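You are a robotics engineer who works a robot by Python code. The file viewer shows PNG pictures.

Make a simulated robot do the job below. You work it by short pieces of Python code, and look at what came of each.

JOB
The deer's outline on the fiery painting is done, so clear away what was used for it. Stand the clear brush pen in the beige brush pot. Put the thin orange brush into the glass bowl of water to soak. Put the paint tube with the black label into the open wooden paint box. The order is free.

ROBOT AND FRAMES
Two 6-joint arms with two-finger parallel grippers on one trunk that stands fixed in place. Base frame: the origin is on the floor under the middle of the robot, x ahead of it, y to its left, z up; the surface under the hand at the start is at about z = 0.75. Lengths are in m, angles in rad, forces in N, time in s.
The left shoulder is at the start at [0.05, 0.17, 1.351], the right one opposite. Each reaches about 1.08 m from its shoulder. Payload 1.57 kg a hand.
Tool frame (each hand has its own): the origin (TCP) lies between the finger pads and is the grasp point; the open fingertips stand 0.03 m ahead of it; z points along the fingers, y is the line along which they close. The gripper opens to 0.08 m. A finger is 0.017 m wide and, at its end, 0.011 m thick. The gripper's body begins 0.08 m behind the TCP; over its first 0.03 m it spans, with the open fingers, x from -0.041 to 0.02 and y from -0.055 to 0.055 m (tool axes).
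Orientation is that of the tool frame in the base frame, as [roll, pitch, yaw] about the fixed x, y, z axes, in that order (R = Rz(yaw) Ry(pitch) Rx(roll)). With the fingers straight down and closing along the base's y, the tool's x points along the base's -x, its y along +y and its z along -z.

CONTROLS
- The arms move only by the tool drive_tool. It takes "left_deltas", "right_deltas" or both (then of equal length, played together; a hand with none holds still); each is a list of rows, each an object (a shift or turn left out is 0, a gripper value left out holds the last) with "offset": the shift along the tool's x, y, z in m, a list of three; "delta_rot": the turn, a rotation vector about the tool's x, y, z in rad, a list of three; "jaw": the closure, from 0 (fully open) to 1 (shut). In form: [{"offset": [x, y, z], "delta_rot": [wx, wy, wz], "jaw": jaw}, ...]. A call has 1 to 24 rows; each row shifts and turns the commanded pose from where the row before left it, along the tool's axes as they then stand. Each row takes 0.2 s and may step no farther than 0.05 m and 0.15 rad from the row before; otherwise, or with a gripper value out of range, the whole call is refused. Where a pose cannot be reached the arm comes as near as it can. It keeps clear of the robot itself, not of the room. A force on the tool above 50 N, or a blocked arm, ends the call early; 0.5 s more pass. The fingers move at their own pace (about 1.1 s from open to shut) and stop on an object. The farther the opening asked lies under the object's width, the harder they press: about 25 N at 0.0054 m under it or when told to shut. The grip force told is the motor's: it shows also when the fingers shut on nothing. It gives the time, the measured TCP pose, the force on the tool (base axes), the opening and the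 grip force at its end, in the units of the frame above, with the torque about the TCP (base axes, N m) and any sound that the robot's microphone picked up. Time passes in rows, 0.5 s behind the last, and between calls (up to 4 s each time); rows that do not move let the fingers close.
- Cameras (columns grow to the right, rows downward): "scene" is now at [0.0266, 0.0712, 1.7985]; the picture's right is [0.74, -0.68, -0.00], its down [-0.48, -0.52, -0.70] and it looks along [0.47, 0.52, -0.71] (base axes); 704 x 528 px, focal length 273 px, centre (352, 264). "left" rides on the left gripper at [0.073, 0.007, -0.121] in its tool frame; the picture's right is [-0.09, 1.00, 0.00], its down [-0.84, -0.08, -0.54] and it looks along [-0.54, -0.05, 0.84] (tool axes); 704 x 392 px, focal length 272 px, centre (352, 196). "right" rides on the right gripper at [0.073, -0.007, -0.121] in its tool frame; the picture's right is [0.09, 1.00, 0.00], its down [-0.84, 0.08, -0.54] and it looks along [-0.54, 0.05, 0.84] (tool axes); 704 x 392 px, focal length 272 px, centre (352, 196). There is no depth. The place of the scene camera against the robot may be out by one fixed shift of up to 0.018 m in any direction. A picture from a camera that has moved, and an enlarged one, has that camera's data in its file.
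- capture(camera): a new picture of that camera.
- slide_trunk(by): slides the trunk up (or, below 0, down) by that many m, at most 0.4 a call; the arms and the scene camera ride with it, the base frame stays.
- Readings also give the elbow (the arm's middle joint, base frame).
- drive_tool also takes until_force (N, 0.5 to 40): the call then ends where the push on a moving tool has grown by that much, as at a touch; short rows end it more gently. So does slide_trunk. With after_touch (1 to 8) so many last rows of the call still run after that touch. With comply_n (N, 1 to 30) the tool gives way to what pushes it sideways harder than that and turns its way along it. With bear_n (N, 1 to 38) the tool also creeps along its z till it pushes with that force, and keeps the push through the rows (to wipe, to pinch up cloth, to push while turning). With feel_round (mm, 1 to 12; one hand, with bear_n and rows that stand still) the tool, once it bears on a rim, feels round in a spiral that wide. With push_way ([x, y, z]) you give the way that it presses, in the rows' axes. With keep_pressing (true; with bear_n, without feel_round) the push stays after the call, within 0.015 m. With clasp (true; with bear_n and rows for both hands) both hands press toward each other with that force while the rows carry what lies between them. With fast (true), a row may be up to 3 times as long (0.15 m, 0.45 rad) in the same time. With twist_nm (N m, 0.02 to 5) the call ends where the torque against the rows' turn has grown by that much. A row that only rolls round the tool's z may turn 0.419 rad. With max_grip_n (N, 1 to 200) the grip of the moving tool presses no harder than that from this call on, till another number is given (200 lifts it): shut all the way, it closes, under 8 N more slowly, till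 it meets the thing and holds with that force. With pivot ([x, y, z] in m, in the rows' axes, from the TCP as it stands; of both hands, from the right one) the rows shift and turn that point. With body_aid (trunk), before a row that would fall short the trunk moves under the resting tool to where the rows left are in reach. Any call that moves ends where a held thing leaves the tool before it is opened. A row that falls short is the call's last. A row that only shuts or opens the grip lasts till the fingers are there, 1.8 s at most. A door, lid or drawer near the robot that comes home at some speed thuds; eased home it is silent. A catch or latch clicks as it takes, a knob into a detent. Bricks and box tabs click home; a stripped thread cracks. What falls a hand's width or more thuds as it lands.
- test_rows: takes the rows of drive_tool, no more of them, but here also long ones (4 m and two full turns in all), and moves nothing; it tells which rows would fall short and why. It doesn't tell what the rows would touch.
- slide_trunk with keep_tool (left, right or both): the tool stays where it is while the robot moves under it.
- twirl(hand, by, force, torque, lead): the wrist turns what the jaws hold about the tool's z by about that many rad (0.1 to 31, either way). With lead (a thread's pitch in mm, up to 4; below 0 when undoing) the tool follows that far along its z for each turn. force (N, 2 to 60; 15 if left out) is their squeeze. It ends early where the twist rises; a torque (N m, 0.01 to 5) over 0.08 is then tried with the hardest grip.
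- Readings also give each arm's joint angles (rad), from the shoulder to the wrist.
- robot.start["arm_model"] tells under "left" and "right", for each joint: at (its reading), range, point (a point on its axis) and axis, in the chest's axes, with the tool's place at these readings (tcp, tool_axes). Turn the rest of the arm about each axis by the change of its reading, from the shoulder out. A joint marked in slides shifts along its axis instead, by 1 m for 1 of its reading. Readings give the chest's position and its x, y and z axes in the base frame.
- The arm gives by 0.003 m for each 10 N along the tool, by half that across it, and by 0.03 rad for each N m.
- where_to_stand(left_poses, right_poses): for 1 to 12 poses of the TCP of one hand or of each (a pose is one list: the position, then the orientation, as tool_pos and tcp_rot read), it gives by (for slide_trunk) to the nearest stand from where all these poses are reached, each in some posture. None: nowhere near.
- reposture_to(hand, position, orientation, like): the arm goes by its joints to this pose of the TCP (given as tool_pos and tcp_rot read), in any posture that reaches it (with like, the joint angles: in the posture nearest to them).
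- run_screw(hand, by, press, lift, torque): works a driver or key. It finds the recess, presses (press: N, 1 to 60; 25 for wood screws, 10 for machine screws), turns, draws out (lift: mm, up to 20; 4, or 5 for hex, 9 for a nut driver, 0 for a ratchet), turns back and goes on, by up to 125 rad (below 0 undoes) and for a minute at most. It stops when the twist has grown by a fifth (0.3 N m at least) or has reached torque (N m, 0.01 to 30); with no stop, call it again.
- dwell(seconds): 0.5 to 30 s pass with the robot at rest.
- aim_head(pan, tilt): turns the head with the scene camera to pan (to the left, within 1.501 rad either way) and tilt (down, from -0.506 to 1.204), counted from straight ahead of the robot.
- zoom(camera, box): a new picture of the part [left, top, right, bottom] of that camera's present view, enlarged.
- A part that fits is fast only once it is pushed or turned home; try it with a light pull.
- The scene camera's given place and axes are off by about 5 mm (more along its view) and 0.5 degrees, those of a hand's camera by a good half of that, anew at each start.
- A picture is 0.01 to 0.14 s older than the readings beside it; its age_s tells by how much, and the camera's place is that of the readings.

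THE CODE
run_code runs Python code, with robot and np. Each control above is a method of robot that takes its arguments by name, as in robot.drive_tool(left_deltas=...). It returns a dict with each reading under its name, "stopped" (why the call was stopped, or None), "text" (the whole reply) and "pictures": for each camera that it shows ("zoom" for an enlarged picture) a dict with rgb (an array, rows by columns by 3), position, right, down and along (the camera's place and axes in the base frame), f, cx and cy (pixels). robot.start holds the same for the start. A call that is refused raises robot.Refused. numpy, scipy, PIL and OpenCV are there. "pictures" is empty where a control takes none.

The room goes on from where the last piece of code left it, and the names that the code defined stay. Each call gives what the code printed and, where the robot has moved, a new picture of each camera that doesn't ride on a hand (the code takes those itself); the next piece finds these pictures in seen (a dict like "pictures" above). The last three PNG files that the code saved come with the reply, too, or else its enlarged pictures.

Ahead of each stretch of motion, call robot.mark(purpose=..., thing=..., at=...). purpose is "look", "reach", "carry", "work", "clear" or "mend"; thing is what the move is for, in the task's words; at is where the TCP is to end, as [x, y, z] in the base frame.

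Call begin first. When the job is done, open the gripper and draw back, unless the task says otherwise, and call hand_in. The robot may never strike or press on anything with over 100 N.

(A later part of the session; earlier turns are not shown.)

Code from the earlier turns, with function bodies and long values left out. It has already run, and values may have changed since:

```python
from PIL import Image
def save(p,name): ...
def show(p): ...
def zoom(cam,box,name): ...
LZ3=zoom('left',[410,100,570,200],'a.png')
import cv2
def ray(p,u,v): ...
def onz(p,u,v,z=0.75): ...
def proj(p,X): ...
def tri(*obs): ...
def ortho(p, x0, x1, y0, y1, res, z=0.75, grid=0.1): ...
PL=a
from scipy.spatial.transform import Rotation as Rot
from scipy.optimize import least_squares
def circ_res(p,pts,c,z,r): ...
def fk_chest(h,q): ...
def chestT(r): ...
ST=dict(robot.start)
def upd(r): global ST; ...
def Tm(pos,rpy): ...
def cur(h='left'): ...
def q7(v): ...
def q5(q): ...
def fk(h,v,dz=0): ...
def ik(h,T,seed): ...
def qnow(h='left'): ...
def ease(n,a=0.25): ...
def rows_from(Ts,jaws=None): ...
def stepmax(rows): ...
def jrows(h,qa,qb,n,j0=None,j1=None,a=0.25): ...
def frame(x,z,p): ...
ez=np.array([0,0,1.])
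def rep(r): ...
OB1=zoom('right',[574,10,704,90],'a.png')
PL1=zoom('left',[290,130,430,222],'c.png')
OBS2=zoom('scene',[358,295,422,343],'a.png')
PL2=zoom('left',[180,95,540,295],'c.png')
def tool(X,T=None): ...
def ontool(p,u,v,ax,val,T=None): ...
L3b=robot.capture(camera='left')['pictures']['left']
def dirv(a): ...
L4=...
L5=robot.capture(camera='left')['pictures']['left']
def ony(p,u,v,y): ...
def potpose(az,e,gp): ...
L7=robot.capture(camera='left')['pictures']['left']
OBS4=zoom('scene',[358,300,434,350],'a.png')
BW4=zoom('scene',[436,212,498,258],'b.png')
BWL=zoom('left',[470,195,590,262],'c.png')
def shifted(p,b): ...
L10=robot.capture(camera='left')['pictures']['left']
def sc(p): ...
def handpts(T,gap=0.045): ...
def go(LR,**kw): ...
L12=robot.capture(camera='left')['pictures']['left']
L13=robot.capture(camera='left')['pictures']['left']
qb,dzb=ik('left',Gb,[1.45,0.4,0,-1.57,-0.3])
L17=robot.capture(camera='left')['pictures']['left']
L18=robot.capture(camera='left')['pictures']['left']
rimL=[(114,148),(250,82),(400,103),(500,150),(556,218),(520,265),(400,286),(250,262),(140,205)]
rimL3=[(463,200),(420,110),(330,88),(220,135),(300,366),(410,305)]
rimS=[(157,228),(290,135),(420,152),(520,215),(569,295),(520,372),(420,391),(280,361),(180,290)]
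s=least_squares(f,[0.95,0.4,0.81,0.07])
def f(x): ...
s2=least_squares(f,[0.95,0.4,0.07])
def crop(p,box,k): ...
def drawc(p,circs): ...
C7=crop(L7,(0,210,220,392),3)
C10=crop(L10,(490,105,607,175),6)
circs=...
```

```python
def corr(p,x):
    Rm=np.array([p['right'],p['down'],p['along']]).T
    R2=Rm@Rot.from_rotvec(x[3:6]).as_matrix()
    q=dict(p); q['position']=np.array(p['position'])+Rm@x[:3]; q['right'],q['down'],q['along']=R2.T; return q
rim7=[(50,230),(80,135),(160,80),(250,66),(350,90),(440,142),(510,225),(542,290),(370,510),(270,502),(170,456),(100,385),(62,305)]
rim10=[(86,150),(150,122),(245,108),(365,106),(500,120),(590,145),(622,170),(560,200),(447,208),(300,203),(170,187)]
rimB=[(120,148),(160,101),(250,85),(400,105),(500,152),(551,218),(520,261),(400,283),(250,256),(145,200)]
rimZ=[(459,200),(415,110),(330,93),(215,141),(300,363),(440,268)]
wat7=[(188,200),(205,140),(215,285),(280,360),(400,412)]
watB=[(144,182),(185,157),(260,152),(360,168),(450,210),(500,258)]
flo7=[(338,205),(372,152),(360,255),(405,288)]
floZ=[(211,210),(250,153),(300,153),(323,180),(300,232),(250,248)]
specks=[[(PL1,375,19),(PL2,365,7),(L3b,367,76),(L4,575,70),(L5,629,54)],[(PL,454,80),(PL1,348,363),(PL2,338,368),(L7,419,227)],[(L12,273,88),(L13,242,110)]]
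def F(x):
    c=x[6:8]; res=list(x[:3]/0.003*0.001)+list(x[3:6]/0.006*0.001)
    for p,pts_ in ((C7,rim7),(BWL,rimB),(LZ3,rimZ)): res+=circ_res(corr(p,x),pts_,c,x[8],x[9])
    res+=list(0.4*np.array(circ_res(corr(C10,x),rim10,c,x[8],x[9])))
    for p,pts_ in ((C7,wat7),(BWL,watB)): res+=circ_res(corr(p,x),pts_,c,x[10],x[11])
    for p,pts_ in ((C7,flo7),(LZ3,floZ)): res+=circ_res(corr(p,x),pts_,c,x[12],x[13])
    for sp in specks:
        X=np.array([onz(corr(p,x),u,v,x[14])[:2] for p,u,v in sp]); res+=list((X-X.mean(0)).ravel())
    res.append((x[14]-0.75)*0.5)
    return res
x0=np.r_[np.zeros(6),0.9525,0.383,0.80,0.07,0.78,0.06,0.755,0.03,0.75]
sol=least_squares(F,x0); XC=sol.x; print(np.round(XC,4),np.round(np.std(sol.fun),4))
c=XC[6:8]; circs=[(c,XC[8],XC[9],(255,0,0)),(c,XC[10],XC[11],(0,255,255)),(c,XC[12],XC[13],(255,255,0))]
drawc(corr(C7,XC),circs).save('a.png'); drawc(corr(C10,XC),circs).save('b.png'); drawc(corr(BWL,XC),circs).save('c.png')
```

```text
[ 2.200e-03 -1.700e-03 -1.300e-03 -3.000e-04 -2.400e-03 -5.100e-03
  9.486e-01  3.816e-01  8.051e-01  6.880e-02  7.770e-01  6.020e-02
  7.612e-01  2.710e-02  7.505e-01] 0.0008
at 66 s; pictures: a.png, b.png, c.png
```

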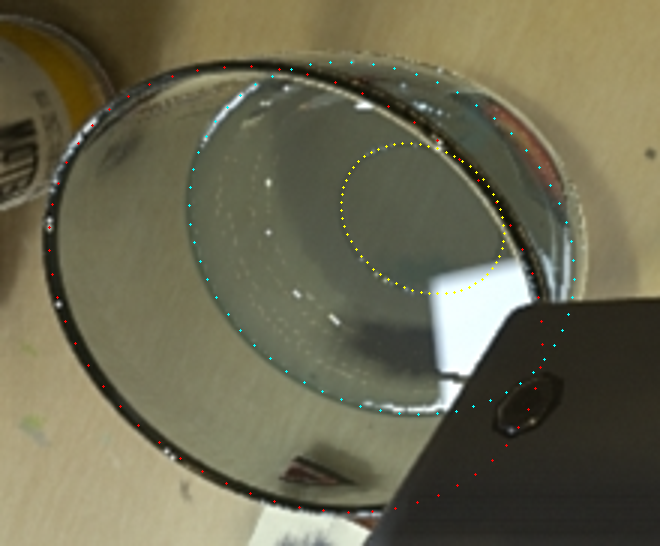

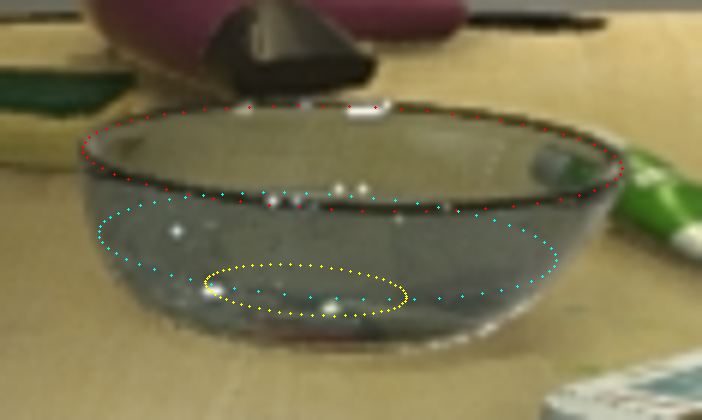

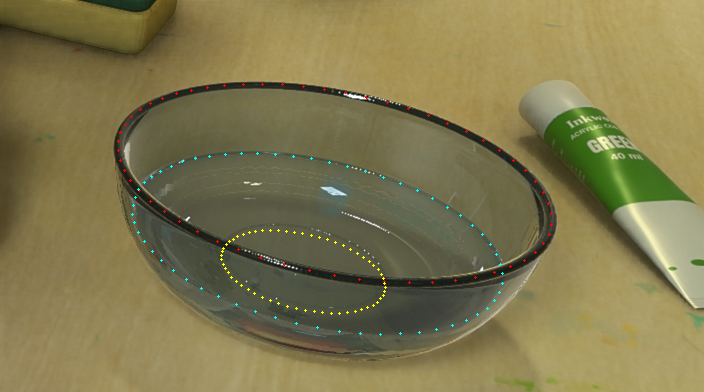

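```python
btip=np.array([0.3886,0.386,0.754]); bend=np.array([0.497,0.237,0.754]); bu=(btip-bend)/np.linalg.norm(btip-bend)
bg=btip-0.092*bu
Go=frame(bu,-ez,[bg[0],bg[1],0.781])
qo,dzo=ik('left',Go,[0.35,0.03,0,-1.57,-1.3]); print(qo,dzo,bg)
qb_now=qb.copy()
LR=jrows('left',qb_now,qo,23,0.53,0.66,a=0.3); print(stepmax(LR), robot.test_rows(left_deltas=LR)['text'])
r=rep(robot.slide_trunk(by=0.055))
L19=robot.capture(camera='left')['pictures']['left']; save(L19,'b.png')
robot.mark(purpose='reach',thing='thin orange brush',at=Go[:3,3].tolist())
r=go(LR)
L20=robot.capture(camera='left')['pictures']['left']; save(L20,'a.png')
BOX9=zoom('scene',[150,190,270,300],'c.png')
```

```text
[ 3.43294663e-01  1.88994274e-02 -1.12357301e-03 -1.57156654e+00
 -1.28513613e+00] -0.029422499623701245 [0.44272367 0.31160492 0.754     ]
(np.float64(0.04883215297422913), np.float64(0.11192692741077297)) every row is in reach
stopped None t 67.5 L [0.1283, 0.9622, 0.8634] [-3.141, 0.002, -2.07] F [0.2, 0.4, 0.2] gap 0.0373 grip 0.0 q [1.471, 0.0, 0.197, 0.197, 0.002, -1.571, -0.4] R [0.5198, -0.1692, 0.8647] chest [0.0001, 0.0017, 1.0846]
stopped None t 70.1 L [0.4016, 0.6869, 0.8646] [3.139, 0.003, -2.966] F [0.2, -0.1, -0.2] gap 0.033 grip 0.1 q [0.974, 0.0, 0.112, 0.112, 0.002, -1.566, -0.801] R [0.5203, -0.1692, 0.8646] chest [0.0004, 0.0014, 1.0846]
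   left hand out of reach, approached as far as the arm can: row 11 (row 11: the arm can't take that pose from this posture; short by 0.022 m and 0.052 rad)
   left joints allow a turn about the tool's z of: [2.094, -3.665]
at 70 s; pictures: scene, b.png, a.png, c.png
```

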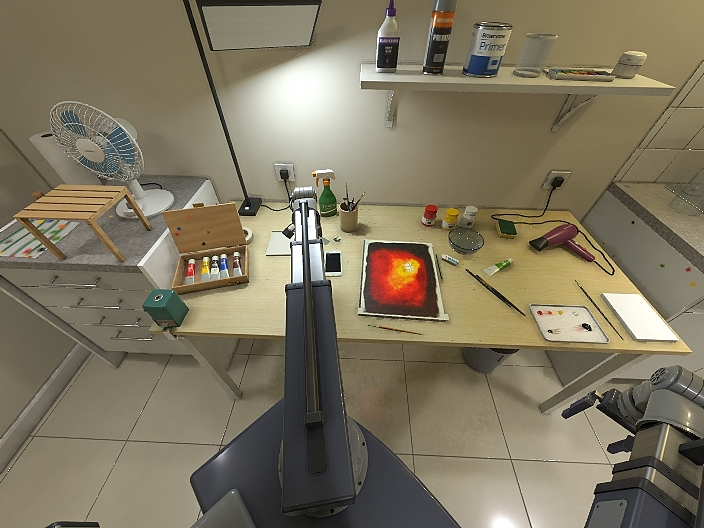

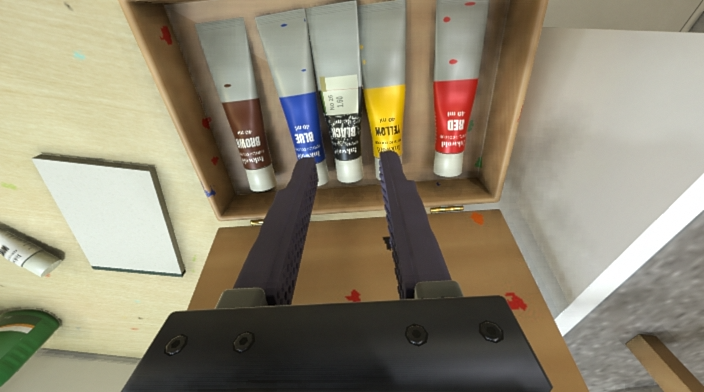

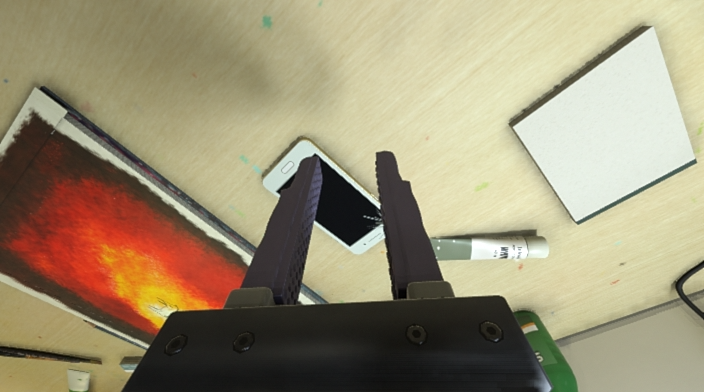

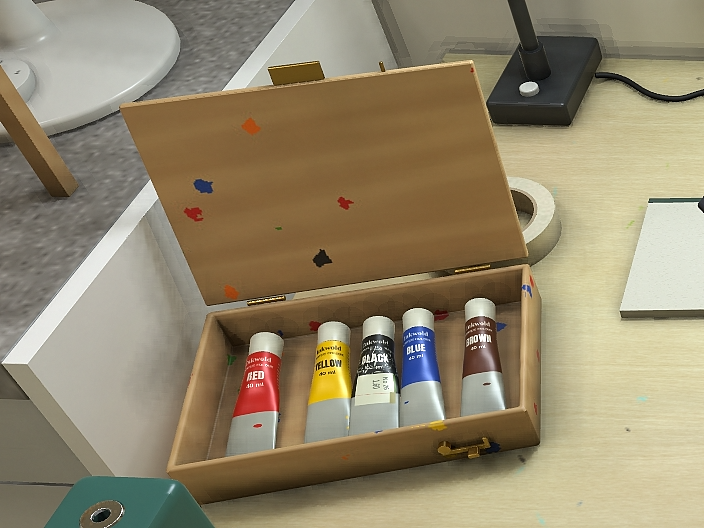

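```python
print(qnow(), fk('left',qnow())[:3,3], cur()[:3,3])
qa,_=ik('left',cur(),qnow()); qa[2]=0; qa[3]=-1.571; print(qa)
LR=jrows('left',qa,qo,16,0.6,0.66,a=0.3); print(stepmax(LR))
r=go(LR)
L20=robot.capture(camera='left')['pictures']['left']; save(L20,'a.png')
```

```text
[ 0.974  0.224  0.002 -1.566 -0.801] [0.40097622 0.68765492 0.86528451] [0.4016 0.6869 0.8646]
[ 0.971575    0.22392279  0.         -1.571      -0.7960795 ]
(np.float64(0.033094660909230925), np.float64(0.08909894246136359))
Traceback (most recent call last):
  File "code47", line 5, in <module>
    r=go(LR)
  File "code36", line 7, in go
    tr=robot.test_rows(left_deltas=LR)['text']; assert 'every row' in tr,tr
                                                       ^^^^^^^^^^^^^^^^^
AssertionError: left hand would fall short: row 16 (row 16: the arm can't take that pose from this posture; short by 0.005 m and 0.017 rad; no clear posture reaches the last pose from here; with body_aid the robot looks for a place from which the rows are in reach)
at 70 s; pictures: scene
```

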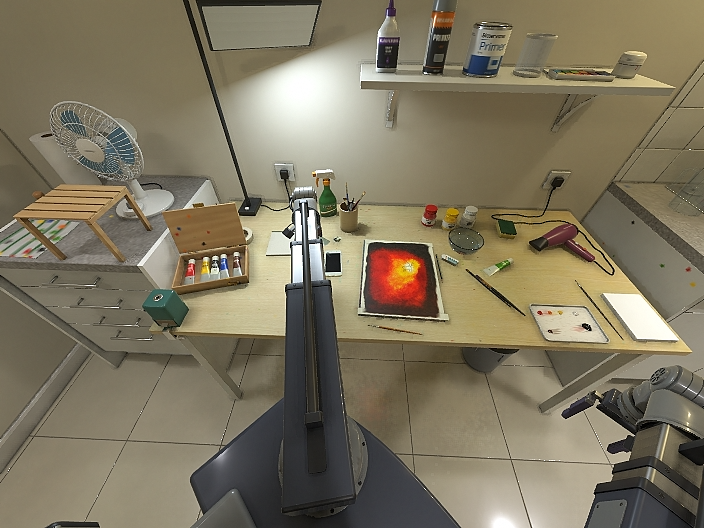

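```python
for e in (0.019,0.022,0.026,0.03,0.04,0.06):
    q=qo.copy(); q[1]=e
    print(e,robot.test_rows(left_deltas=jrows('left',qa,q,16,a=0.3))['text'][:170])
for n in (14,18,20):
    print(n,robot.test_rows(left_deltas=jrows('left',qa,qo,n,a=0.3))['text'][:170])
print(robot.test_rows(left_deltas=jrows('left',qnow(),qo,16,a=0.3))['text'][:170])
```

```text
0.019 left hand would fall short: row 5 (row 5: the arm can't take that pose from this posture; short by 0.032 m and 0.087 rad; no clear posture reaches the last pose from here
0.022 left hand would fall short: row 5 (row 5: the arm can't take that pose from this posture; short by 0.032 m and 0.087 rad; no clear posture reaches the last pose from here
0.026 left hand would fall short: row 5 (row 5: the arm can't take that pose from this posture; short by 0.032 m and 0.087 rad; no clear posture reaches the last pose from here
0.03 left hand would fall short: row 5 (row 5: the arm can't take that pose from this posture; short by 0.032 m and 0.087 rad; no clear posture reaches the last pose from here
0.04 left hand would fall short: row 5 (row 5: the arm can't take that pose from this posture; short by 0.031 m and 0.087 rad; no clear posture reaches the last pose from here
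0.06 left hand would fall short: row 5 (row 5: the arm can't take that pose from this posture; short by 0.031 m and 0.087 rad; no clear posture reaches the last pose from here
14 left hand would fall short: row 5 (row 5: the arm can't take that pose from this posture; short by 0.036 m and 0.105 rad; no clear posture reaches the last pose from here
18 left hand would fall short: row 5 (row 5: the arm can't take that pose from this posture; short by 0.028 m and 0.07 rad; no clear posture reaches the last pose from here;
20 left hand would fall short: row 5 (row 5: the arm can't take that pose from this posture; short by 0.024 m and 0.07 rad; no clear posture reaches the last pose from here;
left hand would fall short: row 5 (row 5: the arm can't take that pose from this posture; short by 0.032 m and 0.087 rad; no clear posture reaches the last pose from here
at 70 s; pictures: scene
```

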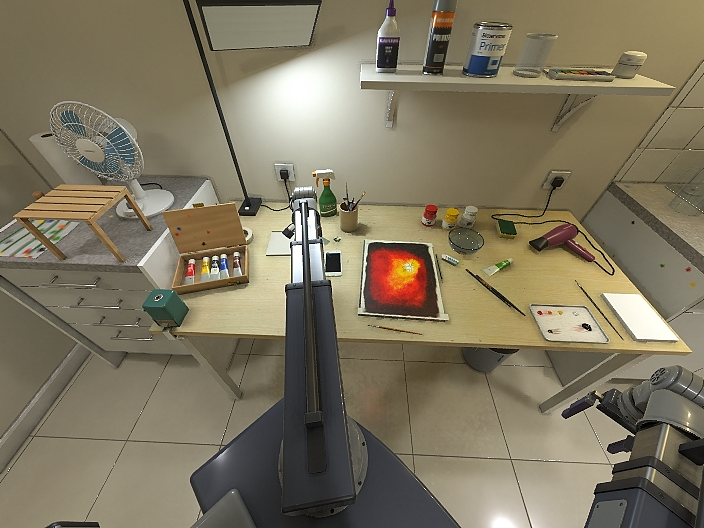

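```python
import copy
def tweak(rows,z0,z1):
    R=copy.deepcopy(rows); L=np.array([np.linalg.norm(x['offset']) for x in R]); L/=L.sum()
    for x,l in zip(R,L): x['offset'][2]+=z1*l
    R[0]['offset'][2]+=z0
    return R
base=jrows('left',qa,qo,16,0.6,0.66,a=0.3)
for z0 in (-0.001,0,0.001):
    for z1 in (-0.003,-0.0015,0,0.0015,0.003):
        print(z0,z1,robot.test_rows(left_deltas=tweak(base,z0,z1))['text'][:130])
```

```text
-0.001 -0.003 every row is in reach
-0.001 -0.0015 every row is in reach
-0.001 0 every row is in reach
-0.001 0.0015 left hand would fall short: row 13 (row 13: the arm can't take that pose from this posture; short by 0.009 m and 0.035 rad; no cle
-0.001 0.003 left hand would fall short: row 10 (row 10: the arm can't take that pose from this posture; short by 0.03 m and 0.087 rad; no clea
0 -0.003 every row is in reach
0 -0.0015 every row is in reach
0 0 left hand would fall short: row 16 (row 16: the arm can't take that pose from this posture; short by 0.005 m and 0.017 rad; no cle
0 0.0015 left hand would fall short: row 9 (row 9: the arm can't take that pose from this posture; short by 0.02 m and 0.052 rad; no clear 
0 0.003 left hand would fall short: row 6, 16 (row 6: the arm can't take that pose from this posture; short by 0.022 m and 0.052 rad; no c
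0.001 -0.003 every row is in reach
0.001 -0.0015 every row is in reach
0.001 0 left hand would fall short: row 6 (row 6: the arm can't take that pose from this posture; short by 0.033 m and 0.087 rad; no clear
0.001 0.0015 left hand would fall short: row 3 (row 3: the arm can't take that pose from this posture; short by 0.009 m and 0.017 rad; no clear
0.001 0.003 left hand would fall short: row 3, 11 (row 3: the arm can't take that pose from this posture; short by 0.009 m and 0.017 rad; no c
at 70 s; pictures: scene
```

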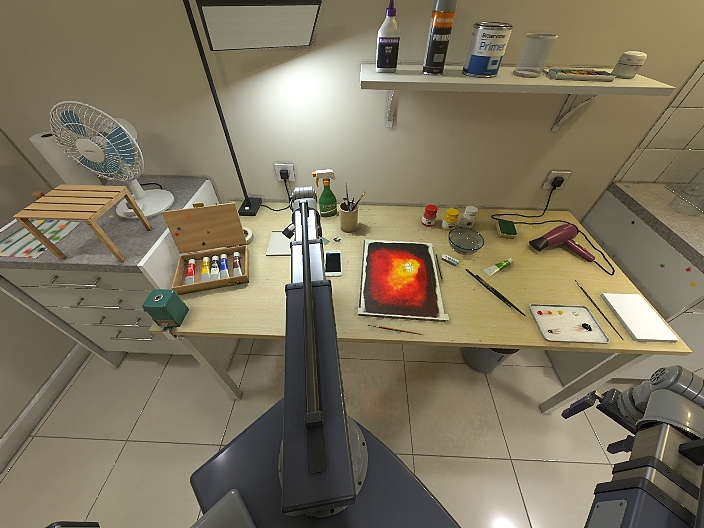

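```python
r=go(tweak(base,0,-0.0023))
L20=robot.capture(camera='left')['pictures']['left']; save(L20,'a.png')
OL=zoom('left',[140,0,560,330],'b.png')
```

```text
stopped None t 71.2 L [0.4264, 0.6351, 0.8641] [3.139, 0.0, -3.115] F [0.5, -1.0, 0.2] gap 0.0315 grip 0.0 q [0.89, 0.0, 0.099, 0.099, 0.0, -1.567, -0.864] R [0.5193, -0.1701, 0.8646] chest [0.0002, 0.0005, 1.0843]
   left hand out of reach, approached as far as the arm can: row 4 (row 4: the arm can't take that pose from this posture; short by 0.021 m and 0.052 rad)
   left joints allow a turn about the tool's z of: [2.094, -3.84]
at 71 s; pictures: scene, a.png, b.png
```

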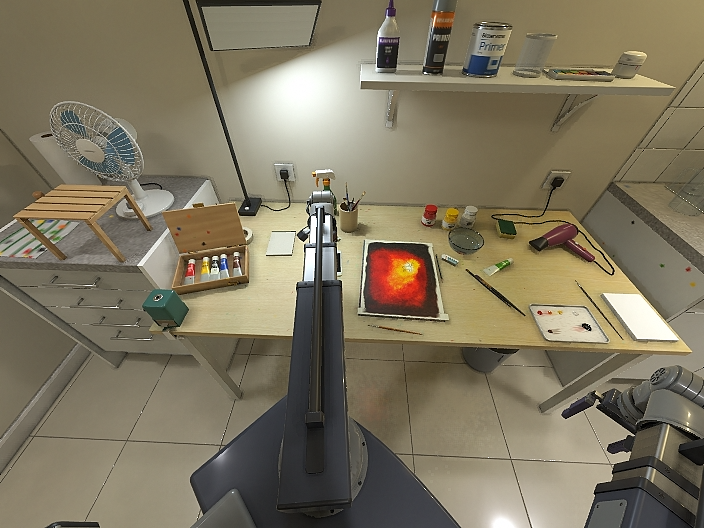

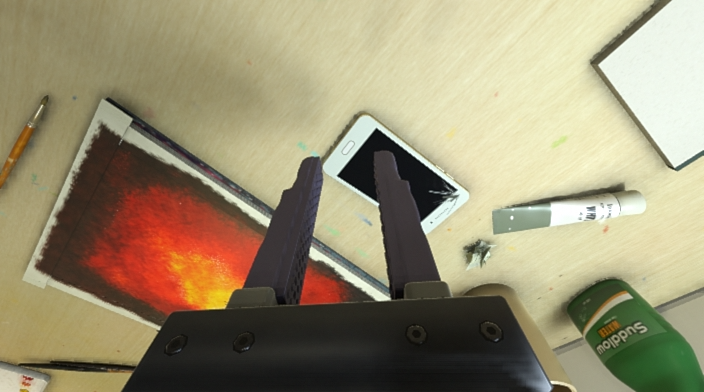

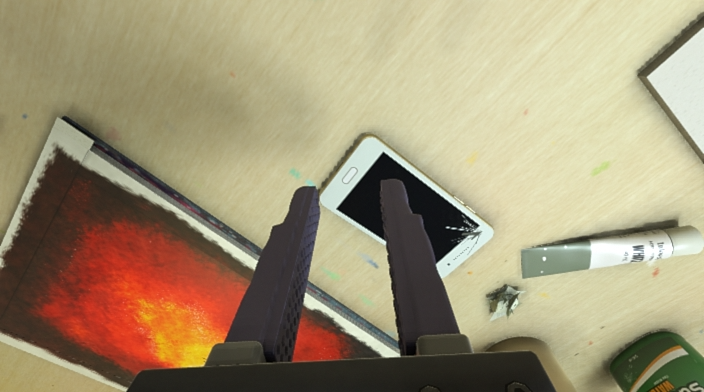

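```python
OL=zoom('left',[0,85,180,195],'b.png')
Lc=corr(L20,XC)
for nm,(u,v) in dict(tip=(46.5,96),fer=(30,125),band=(12,158)).items(): print(nm,np.round(onz(Lc,u,v,0.754),4))
Tq=fk('left',qo); pos=Tq[:3,3].copy(); print(pos)
rpy=Rot.from_matrix(Tq[:3,:3]).as_euler('xyz')
r=rep(robot.reposture_to(hand='left',position=pos.tolist(),orientation=rpy.tolist(),like=q7(qo).tolist()))
L21=robot.capture(camera='left')['pictures']['left']; save(L21,'a.png')
```

```text
tip [0.3879 0.388  0.754 ]
fer [0.4104 0.3573 0.754 ]
band [0.4395 0.3182 0.754 ]
[0.44337395 0.311303   0.86520062]
stopped None t 73.7 L [0.4429, 0.3111, 0.8642] [-3.141, 0.0, 2.202] F [0.9, -0.4, 0.3] gap 0.0315 grip 0.0 q [0.344, 0.0, 0.009, 0.009, 0.0, -1.573, -1.281] R [0.5201, -0.1694, 0.8647] chest [0.0002, 0.0001, 1.0843]
at 74 s; pictures: scene, b.png, a.png
```

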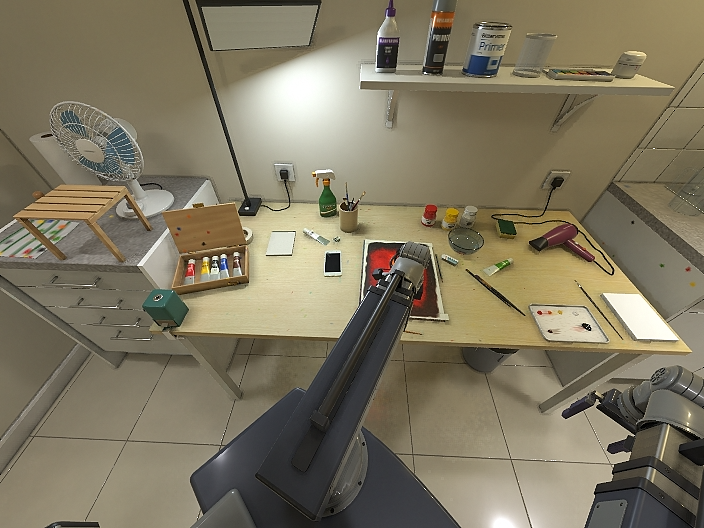

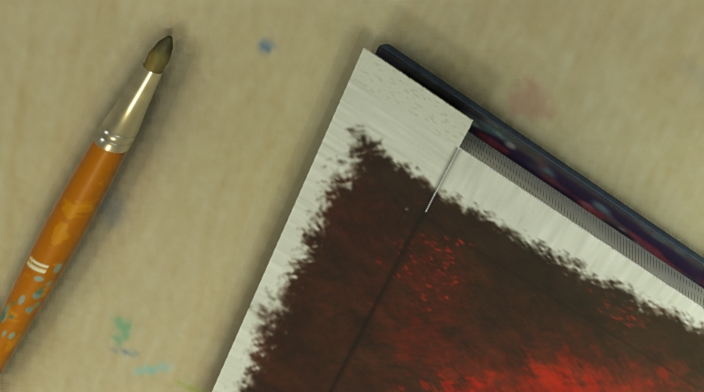

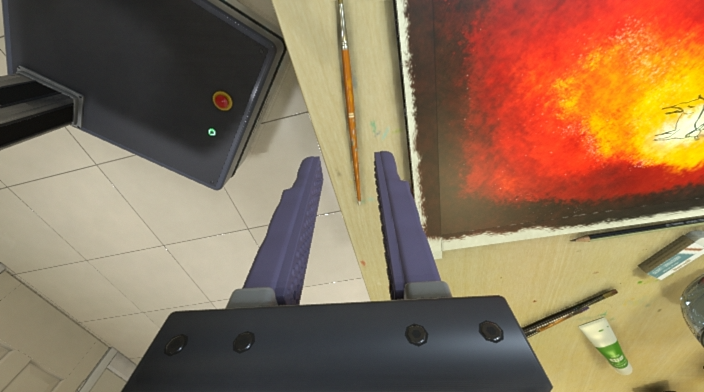

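```python
Lc=corr(L21,XC)
for nm,(u,v) in dict(fer=(345.5,51),band=(352,115),end=(360,203)).items():
    X=onz(Lc,u,v,0.754); print(nm,np.round(X,4),np.round(tool(X),4))
X=onz(Lc,352,115,0.754); assert abs(tool(X)[1])<0.005
robot.mark(purpose='reach',thing='thin orange brush',at=Go[:3,3].tolist())
r=rep(robot.slide_trunk(by=-0.0828,until_force=3))
L22=robot.capture(camera='left')['pictures']['left']; save(L22,'a.png')
OL2=zoom('left',[250,100,450,220],'b.png')
```

```text
fer [0.4092 0.3564 0.754 ] [ 0.0564 -0.0004  0.1102]
band [0.4384 0.3175 0.754 ] [0.0078 0.0002 0.1102]
end [0.4924 0.244  0.754 ] [-0.0834  0.0004  0.1102]
stopped None t 79.4 L [0.4431, 0.3121, 0.782] [-3.141, 0.0, 2.202] F [1.2, -0.2, -0.5] gap 0.0315 grip 0.1 q [0.346, 0.0, 0.009, 0.009, 0.0, -1.573, -1.285] R [0.5197, -0.1704, 0.7817] chest [0.0005, -0.0004, 1.0028]
at 79 s; pictures: scene, a.png, b.png
```

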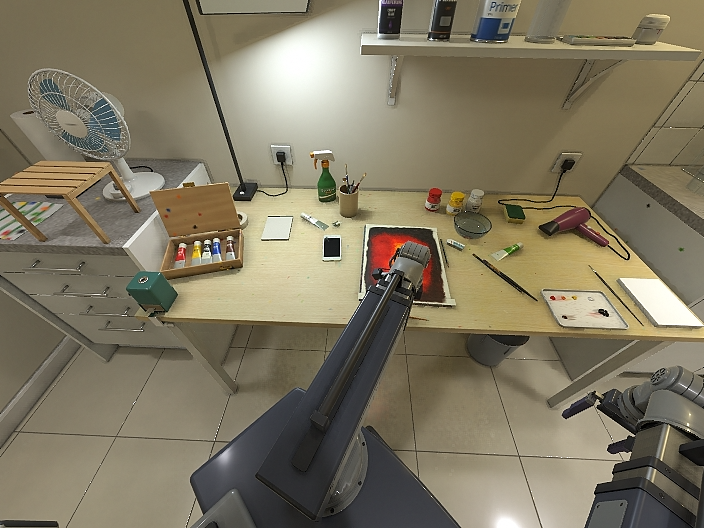

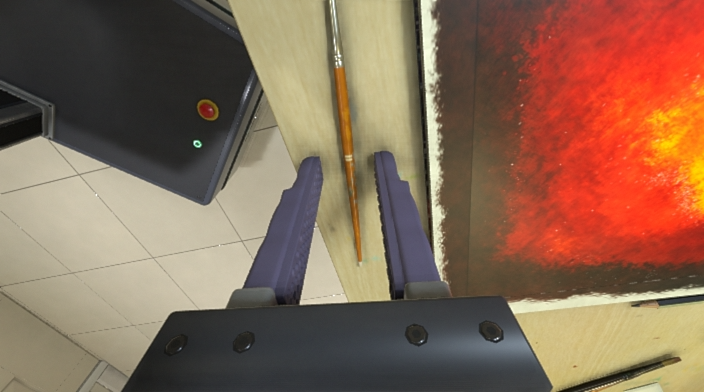

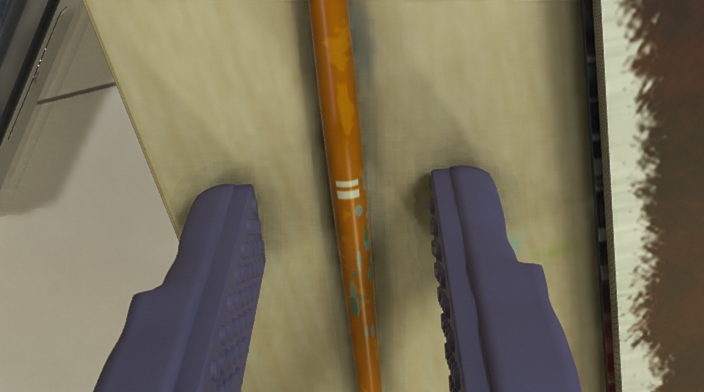

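```python
print('band',tri((corr(L21,XC),352,115),(corr(OL2,XC),347,189),(corr(OL,XC),37,266)))
print('fer',tri((corr(L21,XC),345.5,51),(corr(L22,XC),339.5,68),(corr(OL,XC),109,148)))
print('end',tri((corr(L21,XC),360,203),(corr(L22,XC),360.5,266)))
print([robot.capture(camera='left')['pictures']['left']['position'] for _ in range(2)], ST['left_tool_pos'], ST['right_tool_pos'], ST['trunk travel left (down, up)'])
```

```text
band (array([0.43900257, 0.31772495, 0.75569978]), [0.0008, 0.0007, 0.0013])
fer (array([0.41027039, 0.3566286 , 0.75404875]), [0.0011, 0.0004, 0.0015])
end (array([0.48989118, 0.248166  , 0.76111476]), [0.0002, 0.0002])
[array([0.405 , 0.3747, 0.9037]), array([0.405 , 0.3747, 0.9037])] [0.4431, 0.3121, 0.782] [0.5197, -0.1704, 0.7817] [-0.508, 0.462]
at 79 s; pictures: none, as the robot has not moved
```

```python
r=rep(robot.slide_trunk(by=-0.0013,until_force=2.5))
r=rep(robot.drive_tool(left_deltas=[{'jaw':1.0}],max_grip_n=12))
L23=robot.capture(camera='left')['pictures']['left']; save(L23,'a.png')
OL3=zoom('left',[250,100,450,220],'b.png')
```

```text
stopped None t 80.1 L [0.4443, 0.3116, 0.7815] [-3.141, 0.0, 2.202] F [0.1, -0.2, 0.4] gap 0.0315 grip 0.1 q [0.347, 0.0, 0.009, 0.009, 0.0, -1.573, -1.285] R [0.5189, -0.1703, 0.7799] chest [-0.0011, -0.0002, 1.0012]
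stopped None t 82.5 L [0.4447, 0.3111, 0.7816] [-3.139, 0.0, 2.204] F [0.5, -0.1, 0.2] gap 0.0058 grip 13.5 q [0.346, 0.0, 0.009, 0.009, 0.002, -1.574, -1.283] R [0.5189, -0.1702, 0.7799] chest [-0.0011, -0.0002, 1.0013]
   left joints allow a turn about the tool's z of: [1.571, -4.189]
at 83 s; pictures: scene, a.png, b.png
```

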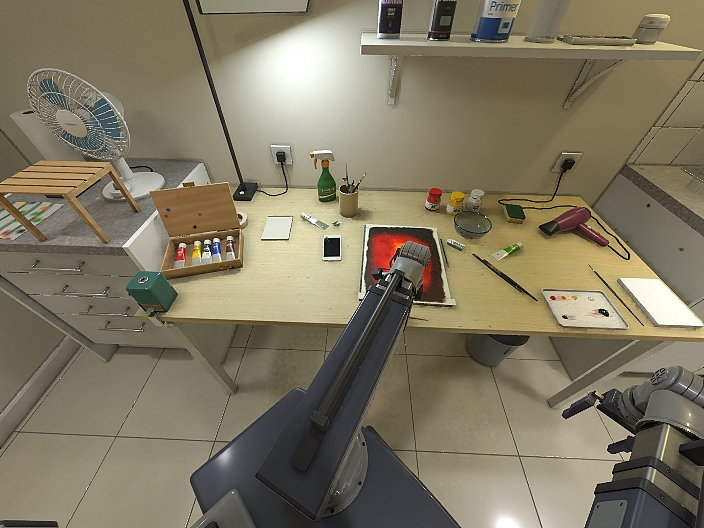

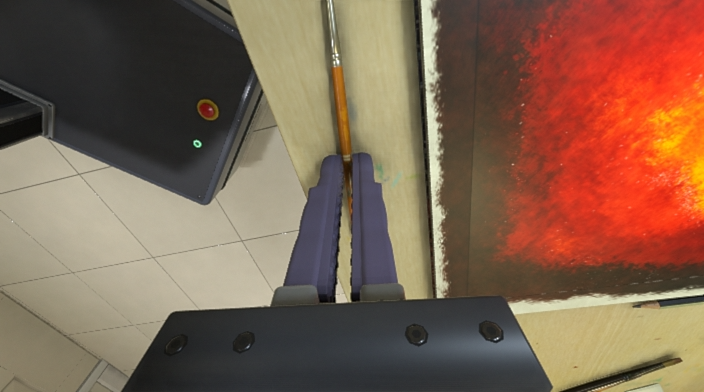

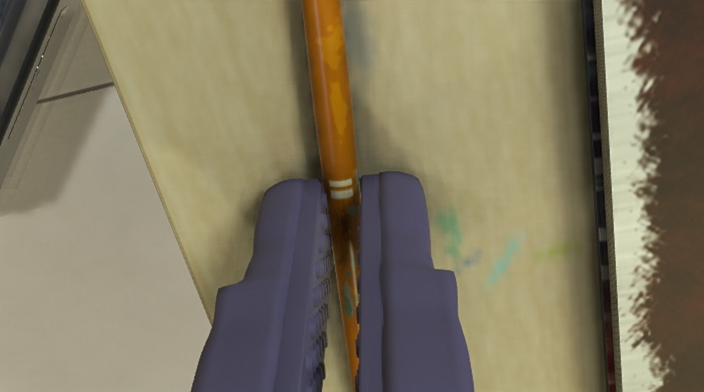

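```python
Cb=np.array([XC[6],XC[7],0]); br_g=np.array([0,0,0.0275]); br_tip=np.array([0.0955,0,0.026]); br_end=np.array([-0.0835,0,0.0285])
def bowlpose(uaz,al,be,rt,zt_):
    u=dirv(uaz); x=np.cos(al)*u-np.sin(al)*ez; z=-np.cos(al)*ez-np.sin(al)*u
    side=dirv(uaz-np.pi/2); z=np.cos(be)*z+np.sin(be)*side
    T=frame(x,z,[0,0,0]); T[:3,3]=Cb+rt*u+zt_*ez-T[:3,:3]@br_tip; return T
Gw=bowlpose(np.radians(122),np.radians(25.5),np.radians(11),0.038,0.7635)
qw,dzw=ik('left',Gw,[0.25,0.46,-0.3,-1.4,-1.3]); print(qw,dzw,Gw[:3,3])
W=lambda T,p:T[:3,3]+T[:3,:3]@p
for k in np.linspace(0,1,6):
    T=fk('left',qo+(qw-qo)*k,0.10); print(k,np.round(W(T,br_tip),3),np.round(W(T,br_end),3))
assert qw[1]<0.472
robot.mark(purpose='carry',thing='thin orange brush',at=Gw[:3,3].tolist())
r=rep(robot.slide_trunk(by=0.10))
L24=robot.capture(camera='left')['pictures']['left']; save(L24,'b.png')
```

```text
[ 0.27500222  0.46392834  0.37833032 -1.26528104 -1.30250508] 0.019866922769082137 [0.964096   0.34741846 0.82764987]
0.0 [0.386 0.388 0.856] [0.491 0.243 0.854]
0.2 [0.494 0.399 0.849] [0.597 0.253 0.862]
0.4 [0.602 0.407 0.844] [0.702 0.261 0.873]
0.6000000000000001 [0.711 0.412 0.842] [0.807 0.267 0.887]
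0.8 [0.82  0.414 0.841] [0.911 0.272 0.902]
1.0 [0.928 0.414 0.844] [1.015 0.276 0.918]
stopped None t 84.2 L [0.4432, 0.3126, 0.8809] [-3.139, 0.0, 2.204] F [0.0, 0.8, 1.3] gap 0.0059 grip 13.0 q [0.346, 0.0, 0.009, 0.009, 0.0, -1.574, -1.283] R [0.5202, -0.1703, 0.8808] chest [0.0003, 0.0008, 1.1]
at 84 s; pictures: scene, b.png
```

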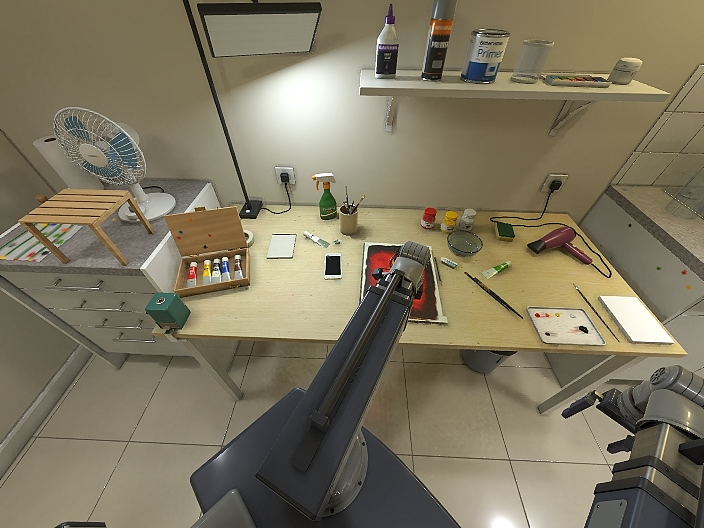

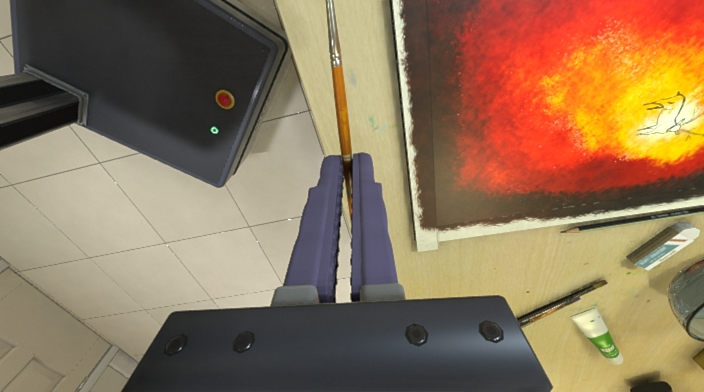

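```python
Tq=fk('left',qw); rpy=Rot.from_matrix(Tq[:3,:3]).as_euler('xyz'); print(Tq[:3,3])
r=rep(robot.reposture_to(hand='left',position=Tq[:3,3].tolist(),orientation=rpy.tolist(),like=q7(qw).tolist()))
L25=robot.capture(camera='left')['pictures']['left']
c=XC[6:8]; circs=[(c,XC[8],XC[9],(255,0,0)),(c,XC[10],XC[11],(0,255,255)),(c,XC[12],XC[13],(255,255,0))]
drawc(corr(L25,XC),circs).save('a.png')
BW5=zoom('scene',[420,175,520,265],'b.png')
print(W(cur(),br_tip),W(cur(),br_end))
```

```text
[0.96547666 0.34841847 0.90638643]
stopped None t 86.6 L [0.9653, 0.3483, 0.9055] [2.949, 0.449, 2.128] F [-0.5, 0.7, 0.3] gap 0.0059 grip 13.0 q [0.278, 0.0, 0.23, 0.23, 0.384, -1.264, -1.306] R [0.5202, -0.1708, 0.8806] chest [0.0008, 0.0009, 1.1001]
[0.92988528 0.41455059 0.84105694] [1.01613019 0.27703414 0.91654399]
at 87 s; pictures: scene, a.png, b.png
```

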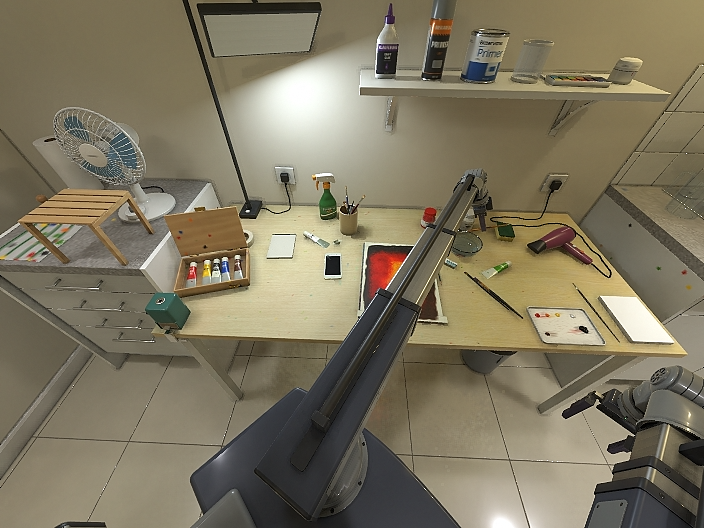

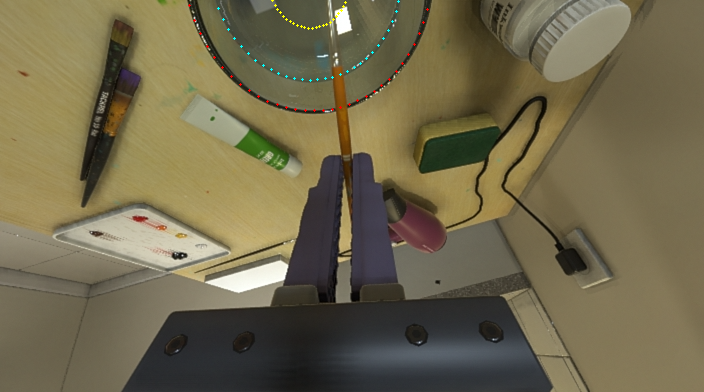

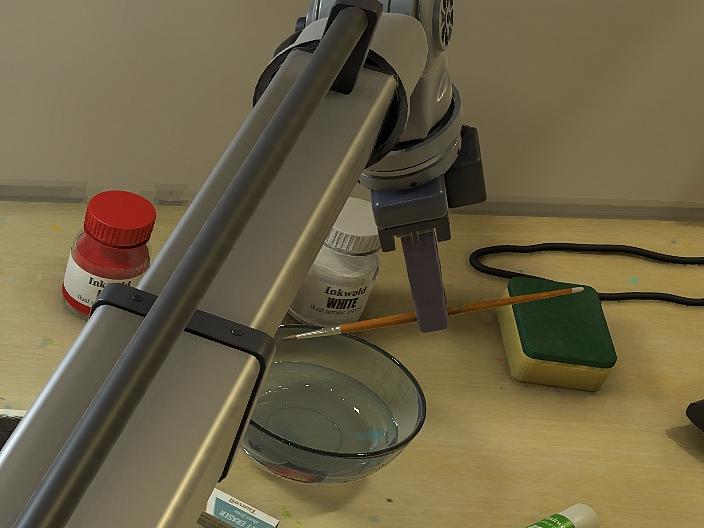

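```python
T=cur()
for nm,p,(u,v) in (('tip',br_tip,(281,338)),('end',br_end,(584,289))):
    X=W(T,p); o,dd=ray(BW5,u,v); cpt=o+dd*((X-o)@dd); print(nm,np.round(cpt-X,4))
a_=W(T,br_tip); b_=W(T,br_end)
ks=np.linspace(0,1,400); Pp=a_+np.outer(ks,b_-a_); rr=np.linalg.norm(Pp[:,:2]-XC[6:8],axis=1)
i=np.argmax((rr>XC[9])&(ks>0.3)); print('rim crossing',Pp[i],ks[i]*0.179,'gap',Pp[i,2]-0.8095,'tip r',rr[0],'tip gap',a_[2]-0.7615)
drop=min(Pp[i,2]-0.8095,a_[2]-0.7615)-0.0015; print(drop)
r=rep(robot.slide_trunk(by=-float(drop),until_force=2.5))
L26=robot.capture(camera='left')['pictures']['left']; save(L26,'a.png')
BW6=zoom('scene',[435,190,525,262],'b.png')
```

```text
tip [0.0018 0.005  0.0048]
end [0.0033 0.0008 0.0055]
rim crossing [0.98673343 0.32390692 0.89081407] 0.1179874686716792 gap 0.08131406937453534 tip r 0.03788478270131374 tip gap 0.07955694251280077
0.07805694251280076
stopped None t 92.0 L [0.9659, 0.3485, 0.8263] [2.949, 0.448, 2.13] F [0.5, -0.8, -0.1] gap 0.0059 grip 13.1 q [0.278, 0.0, 0.232, 0.232, 0.382, -1.264, -1.306] R [0.52, -0.1698, 0.8019] chest [0.0009, 0.0006, 1.0215]
at 92 s; pictures: scene, a.png, b.png
```

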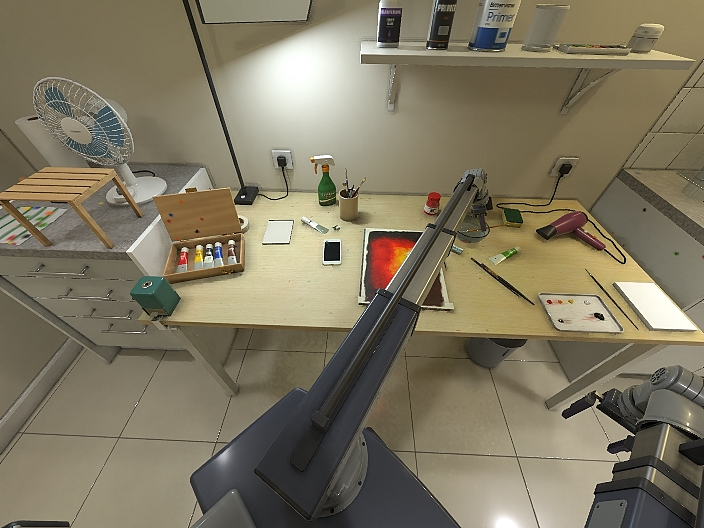

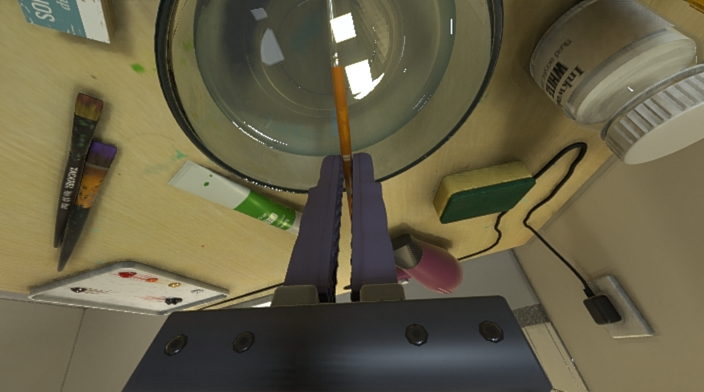

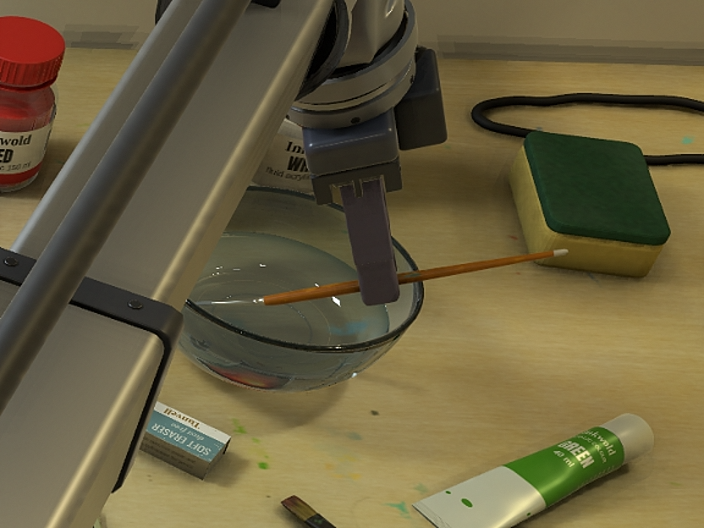

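```python
robot.mark(purpose='clear',thing='thin orange brush',at=(cur()[:3,3]+0.15*ez).tolist())
r=rep(robot.drive_tool(left_deltas=[{'jaw':0.75}]))
L27=robot.capture(camera='left')['pictures']['left']; save(L27,'a.png')
BW7=zoom('scene',[435,190,525,262],'b.png')
```

```text
stopped None t 92.8 L [0.9658, 0.348, 0.8263] [2.95, 0.446, 2.13] F [0.3, 0.4, -0.2] gap 0.0198 grip 0.0 q [0.276, 0.0, 0.232, 0.232, 0.382, -1.265, -1.304] R [0.5199, -0.1697, 0.802] chest [0.0009, 0.0006, 1.0216]
   left joints allow a turn about the tool's z of: [1.571, -4.189]
at 93 s; pictures: scene, a.png, b.png
```

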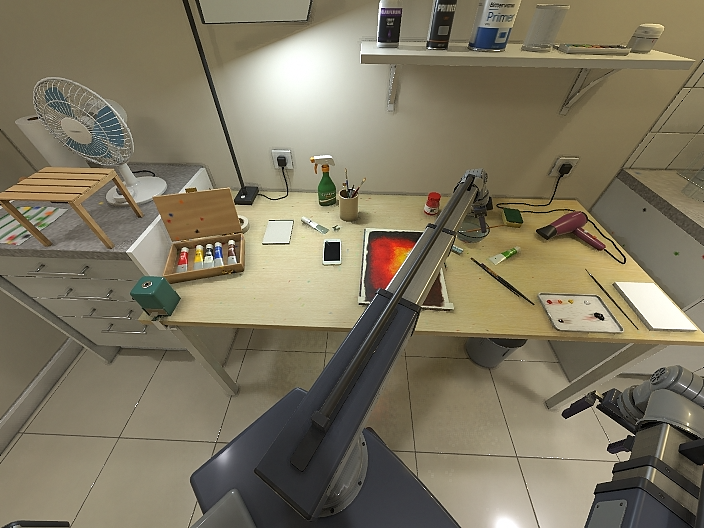

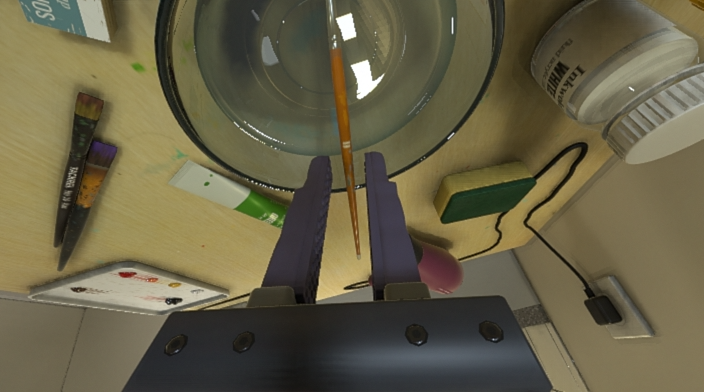

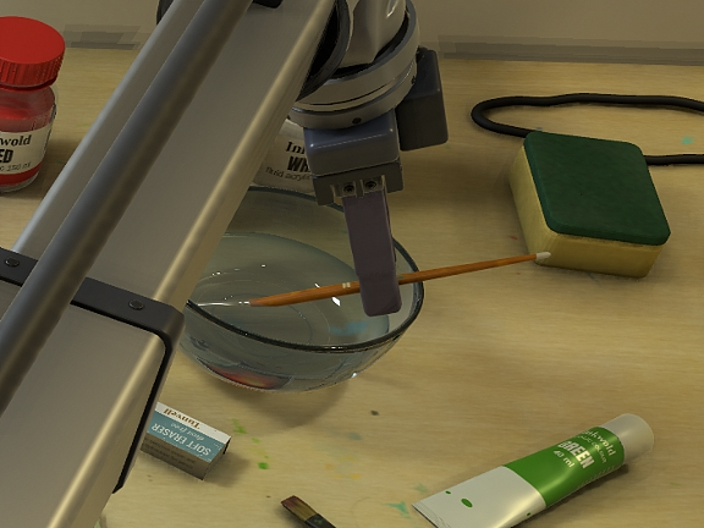

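```python
qe=qw.copy(); qe[1]=0.08; qe[0]=0.36
robot.mark(purpose='clear',thing='thin orange brush',at=fk('left',qe,0.13)[:3,3].tolist())
r=rep(robot.slide_trunk(by=0.13))
L28=robot.capture(camera='left')['pictures']['left']; save(L28,'x.png')
LR=jrows('left',qw,qe,14,0.75,0.0,a=0.3)
ok=[z1 for z1 in np.arange(-0.008,0.0081,0.002) if 'every row' in robot.test_rows(left_deltas=tweak(LR,0,z1))['text']]; print(ok)
r=go(tweak(LR,0,float(np.median(ok))))
BW8=zoom('scene',[420,210,520,285],'a.png')
POT9=zoom('scene',[312,182,392,242],'b.png')
BOX10=zoom('scene',[155,205,275,305],'c.png')
```

```text
stopped None t 95.0 L [0.9668, 0.3498, 0.9566] [2.95, 0.446, 2.13] F [-0.3, 0.3, -0.2] gap 0.0198 grip 0.1 q [0.278, 0.0, 0.232, 0.232, 0.382, -1.265, -1.306] R [0.519, -0.1704, 0.9325] chest [0.0017, 0.0004, 1.1519]
[np.float64(-0.002), np.float64(0.0), np.float64(0.002)]
stopped None t 98.4 L [0.5886, 0.2905, 0.9574] [2.946, 0.448, 2.209] F [0.1, 0.6, -0.5] gap 0.0788 grip 0.0 q [0.363, 0.0, 0.038, 0.038, 0.384, -1.262, -1.311] R [0.5191, -0.17, 0.9322] chest [-0.0005, -0.0004, 1.1526]
   left joints allow a turn about the tool's z of: [1.571, -4.189]
at 98 s; pictures: scene, a.png, b.png, c.png
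```

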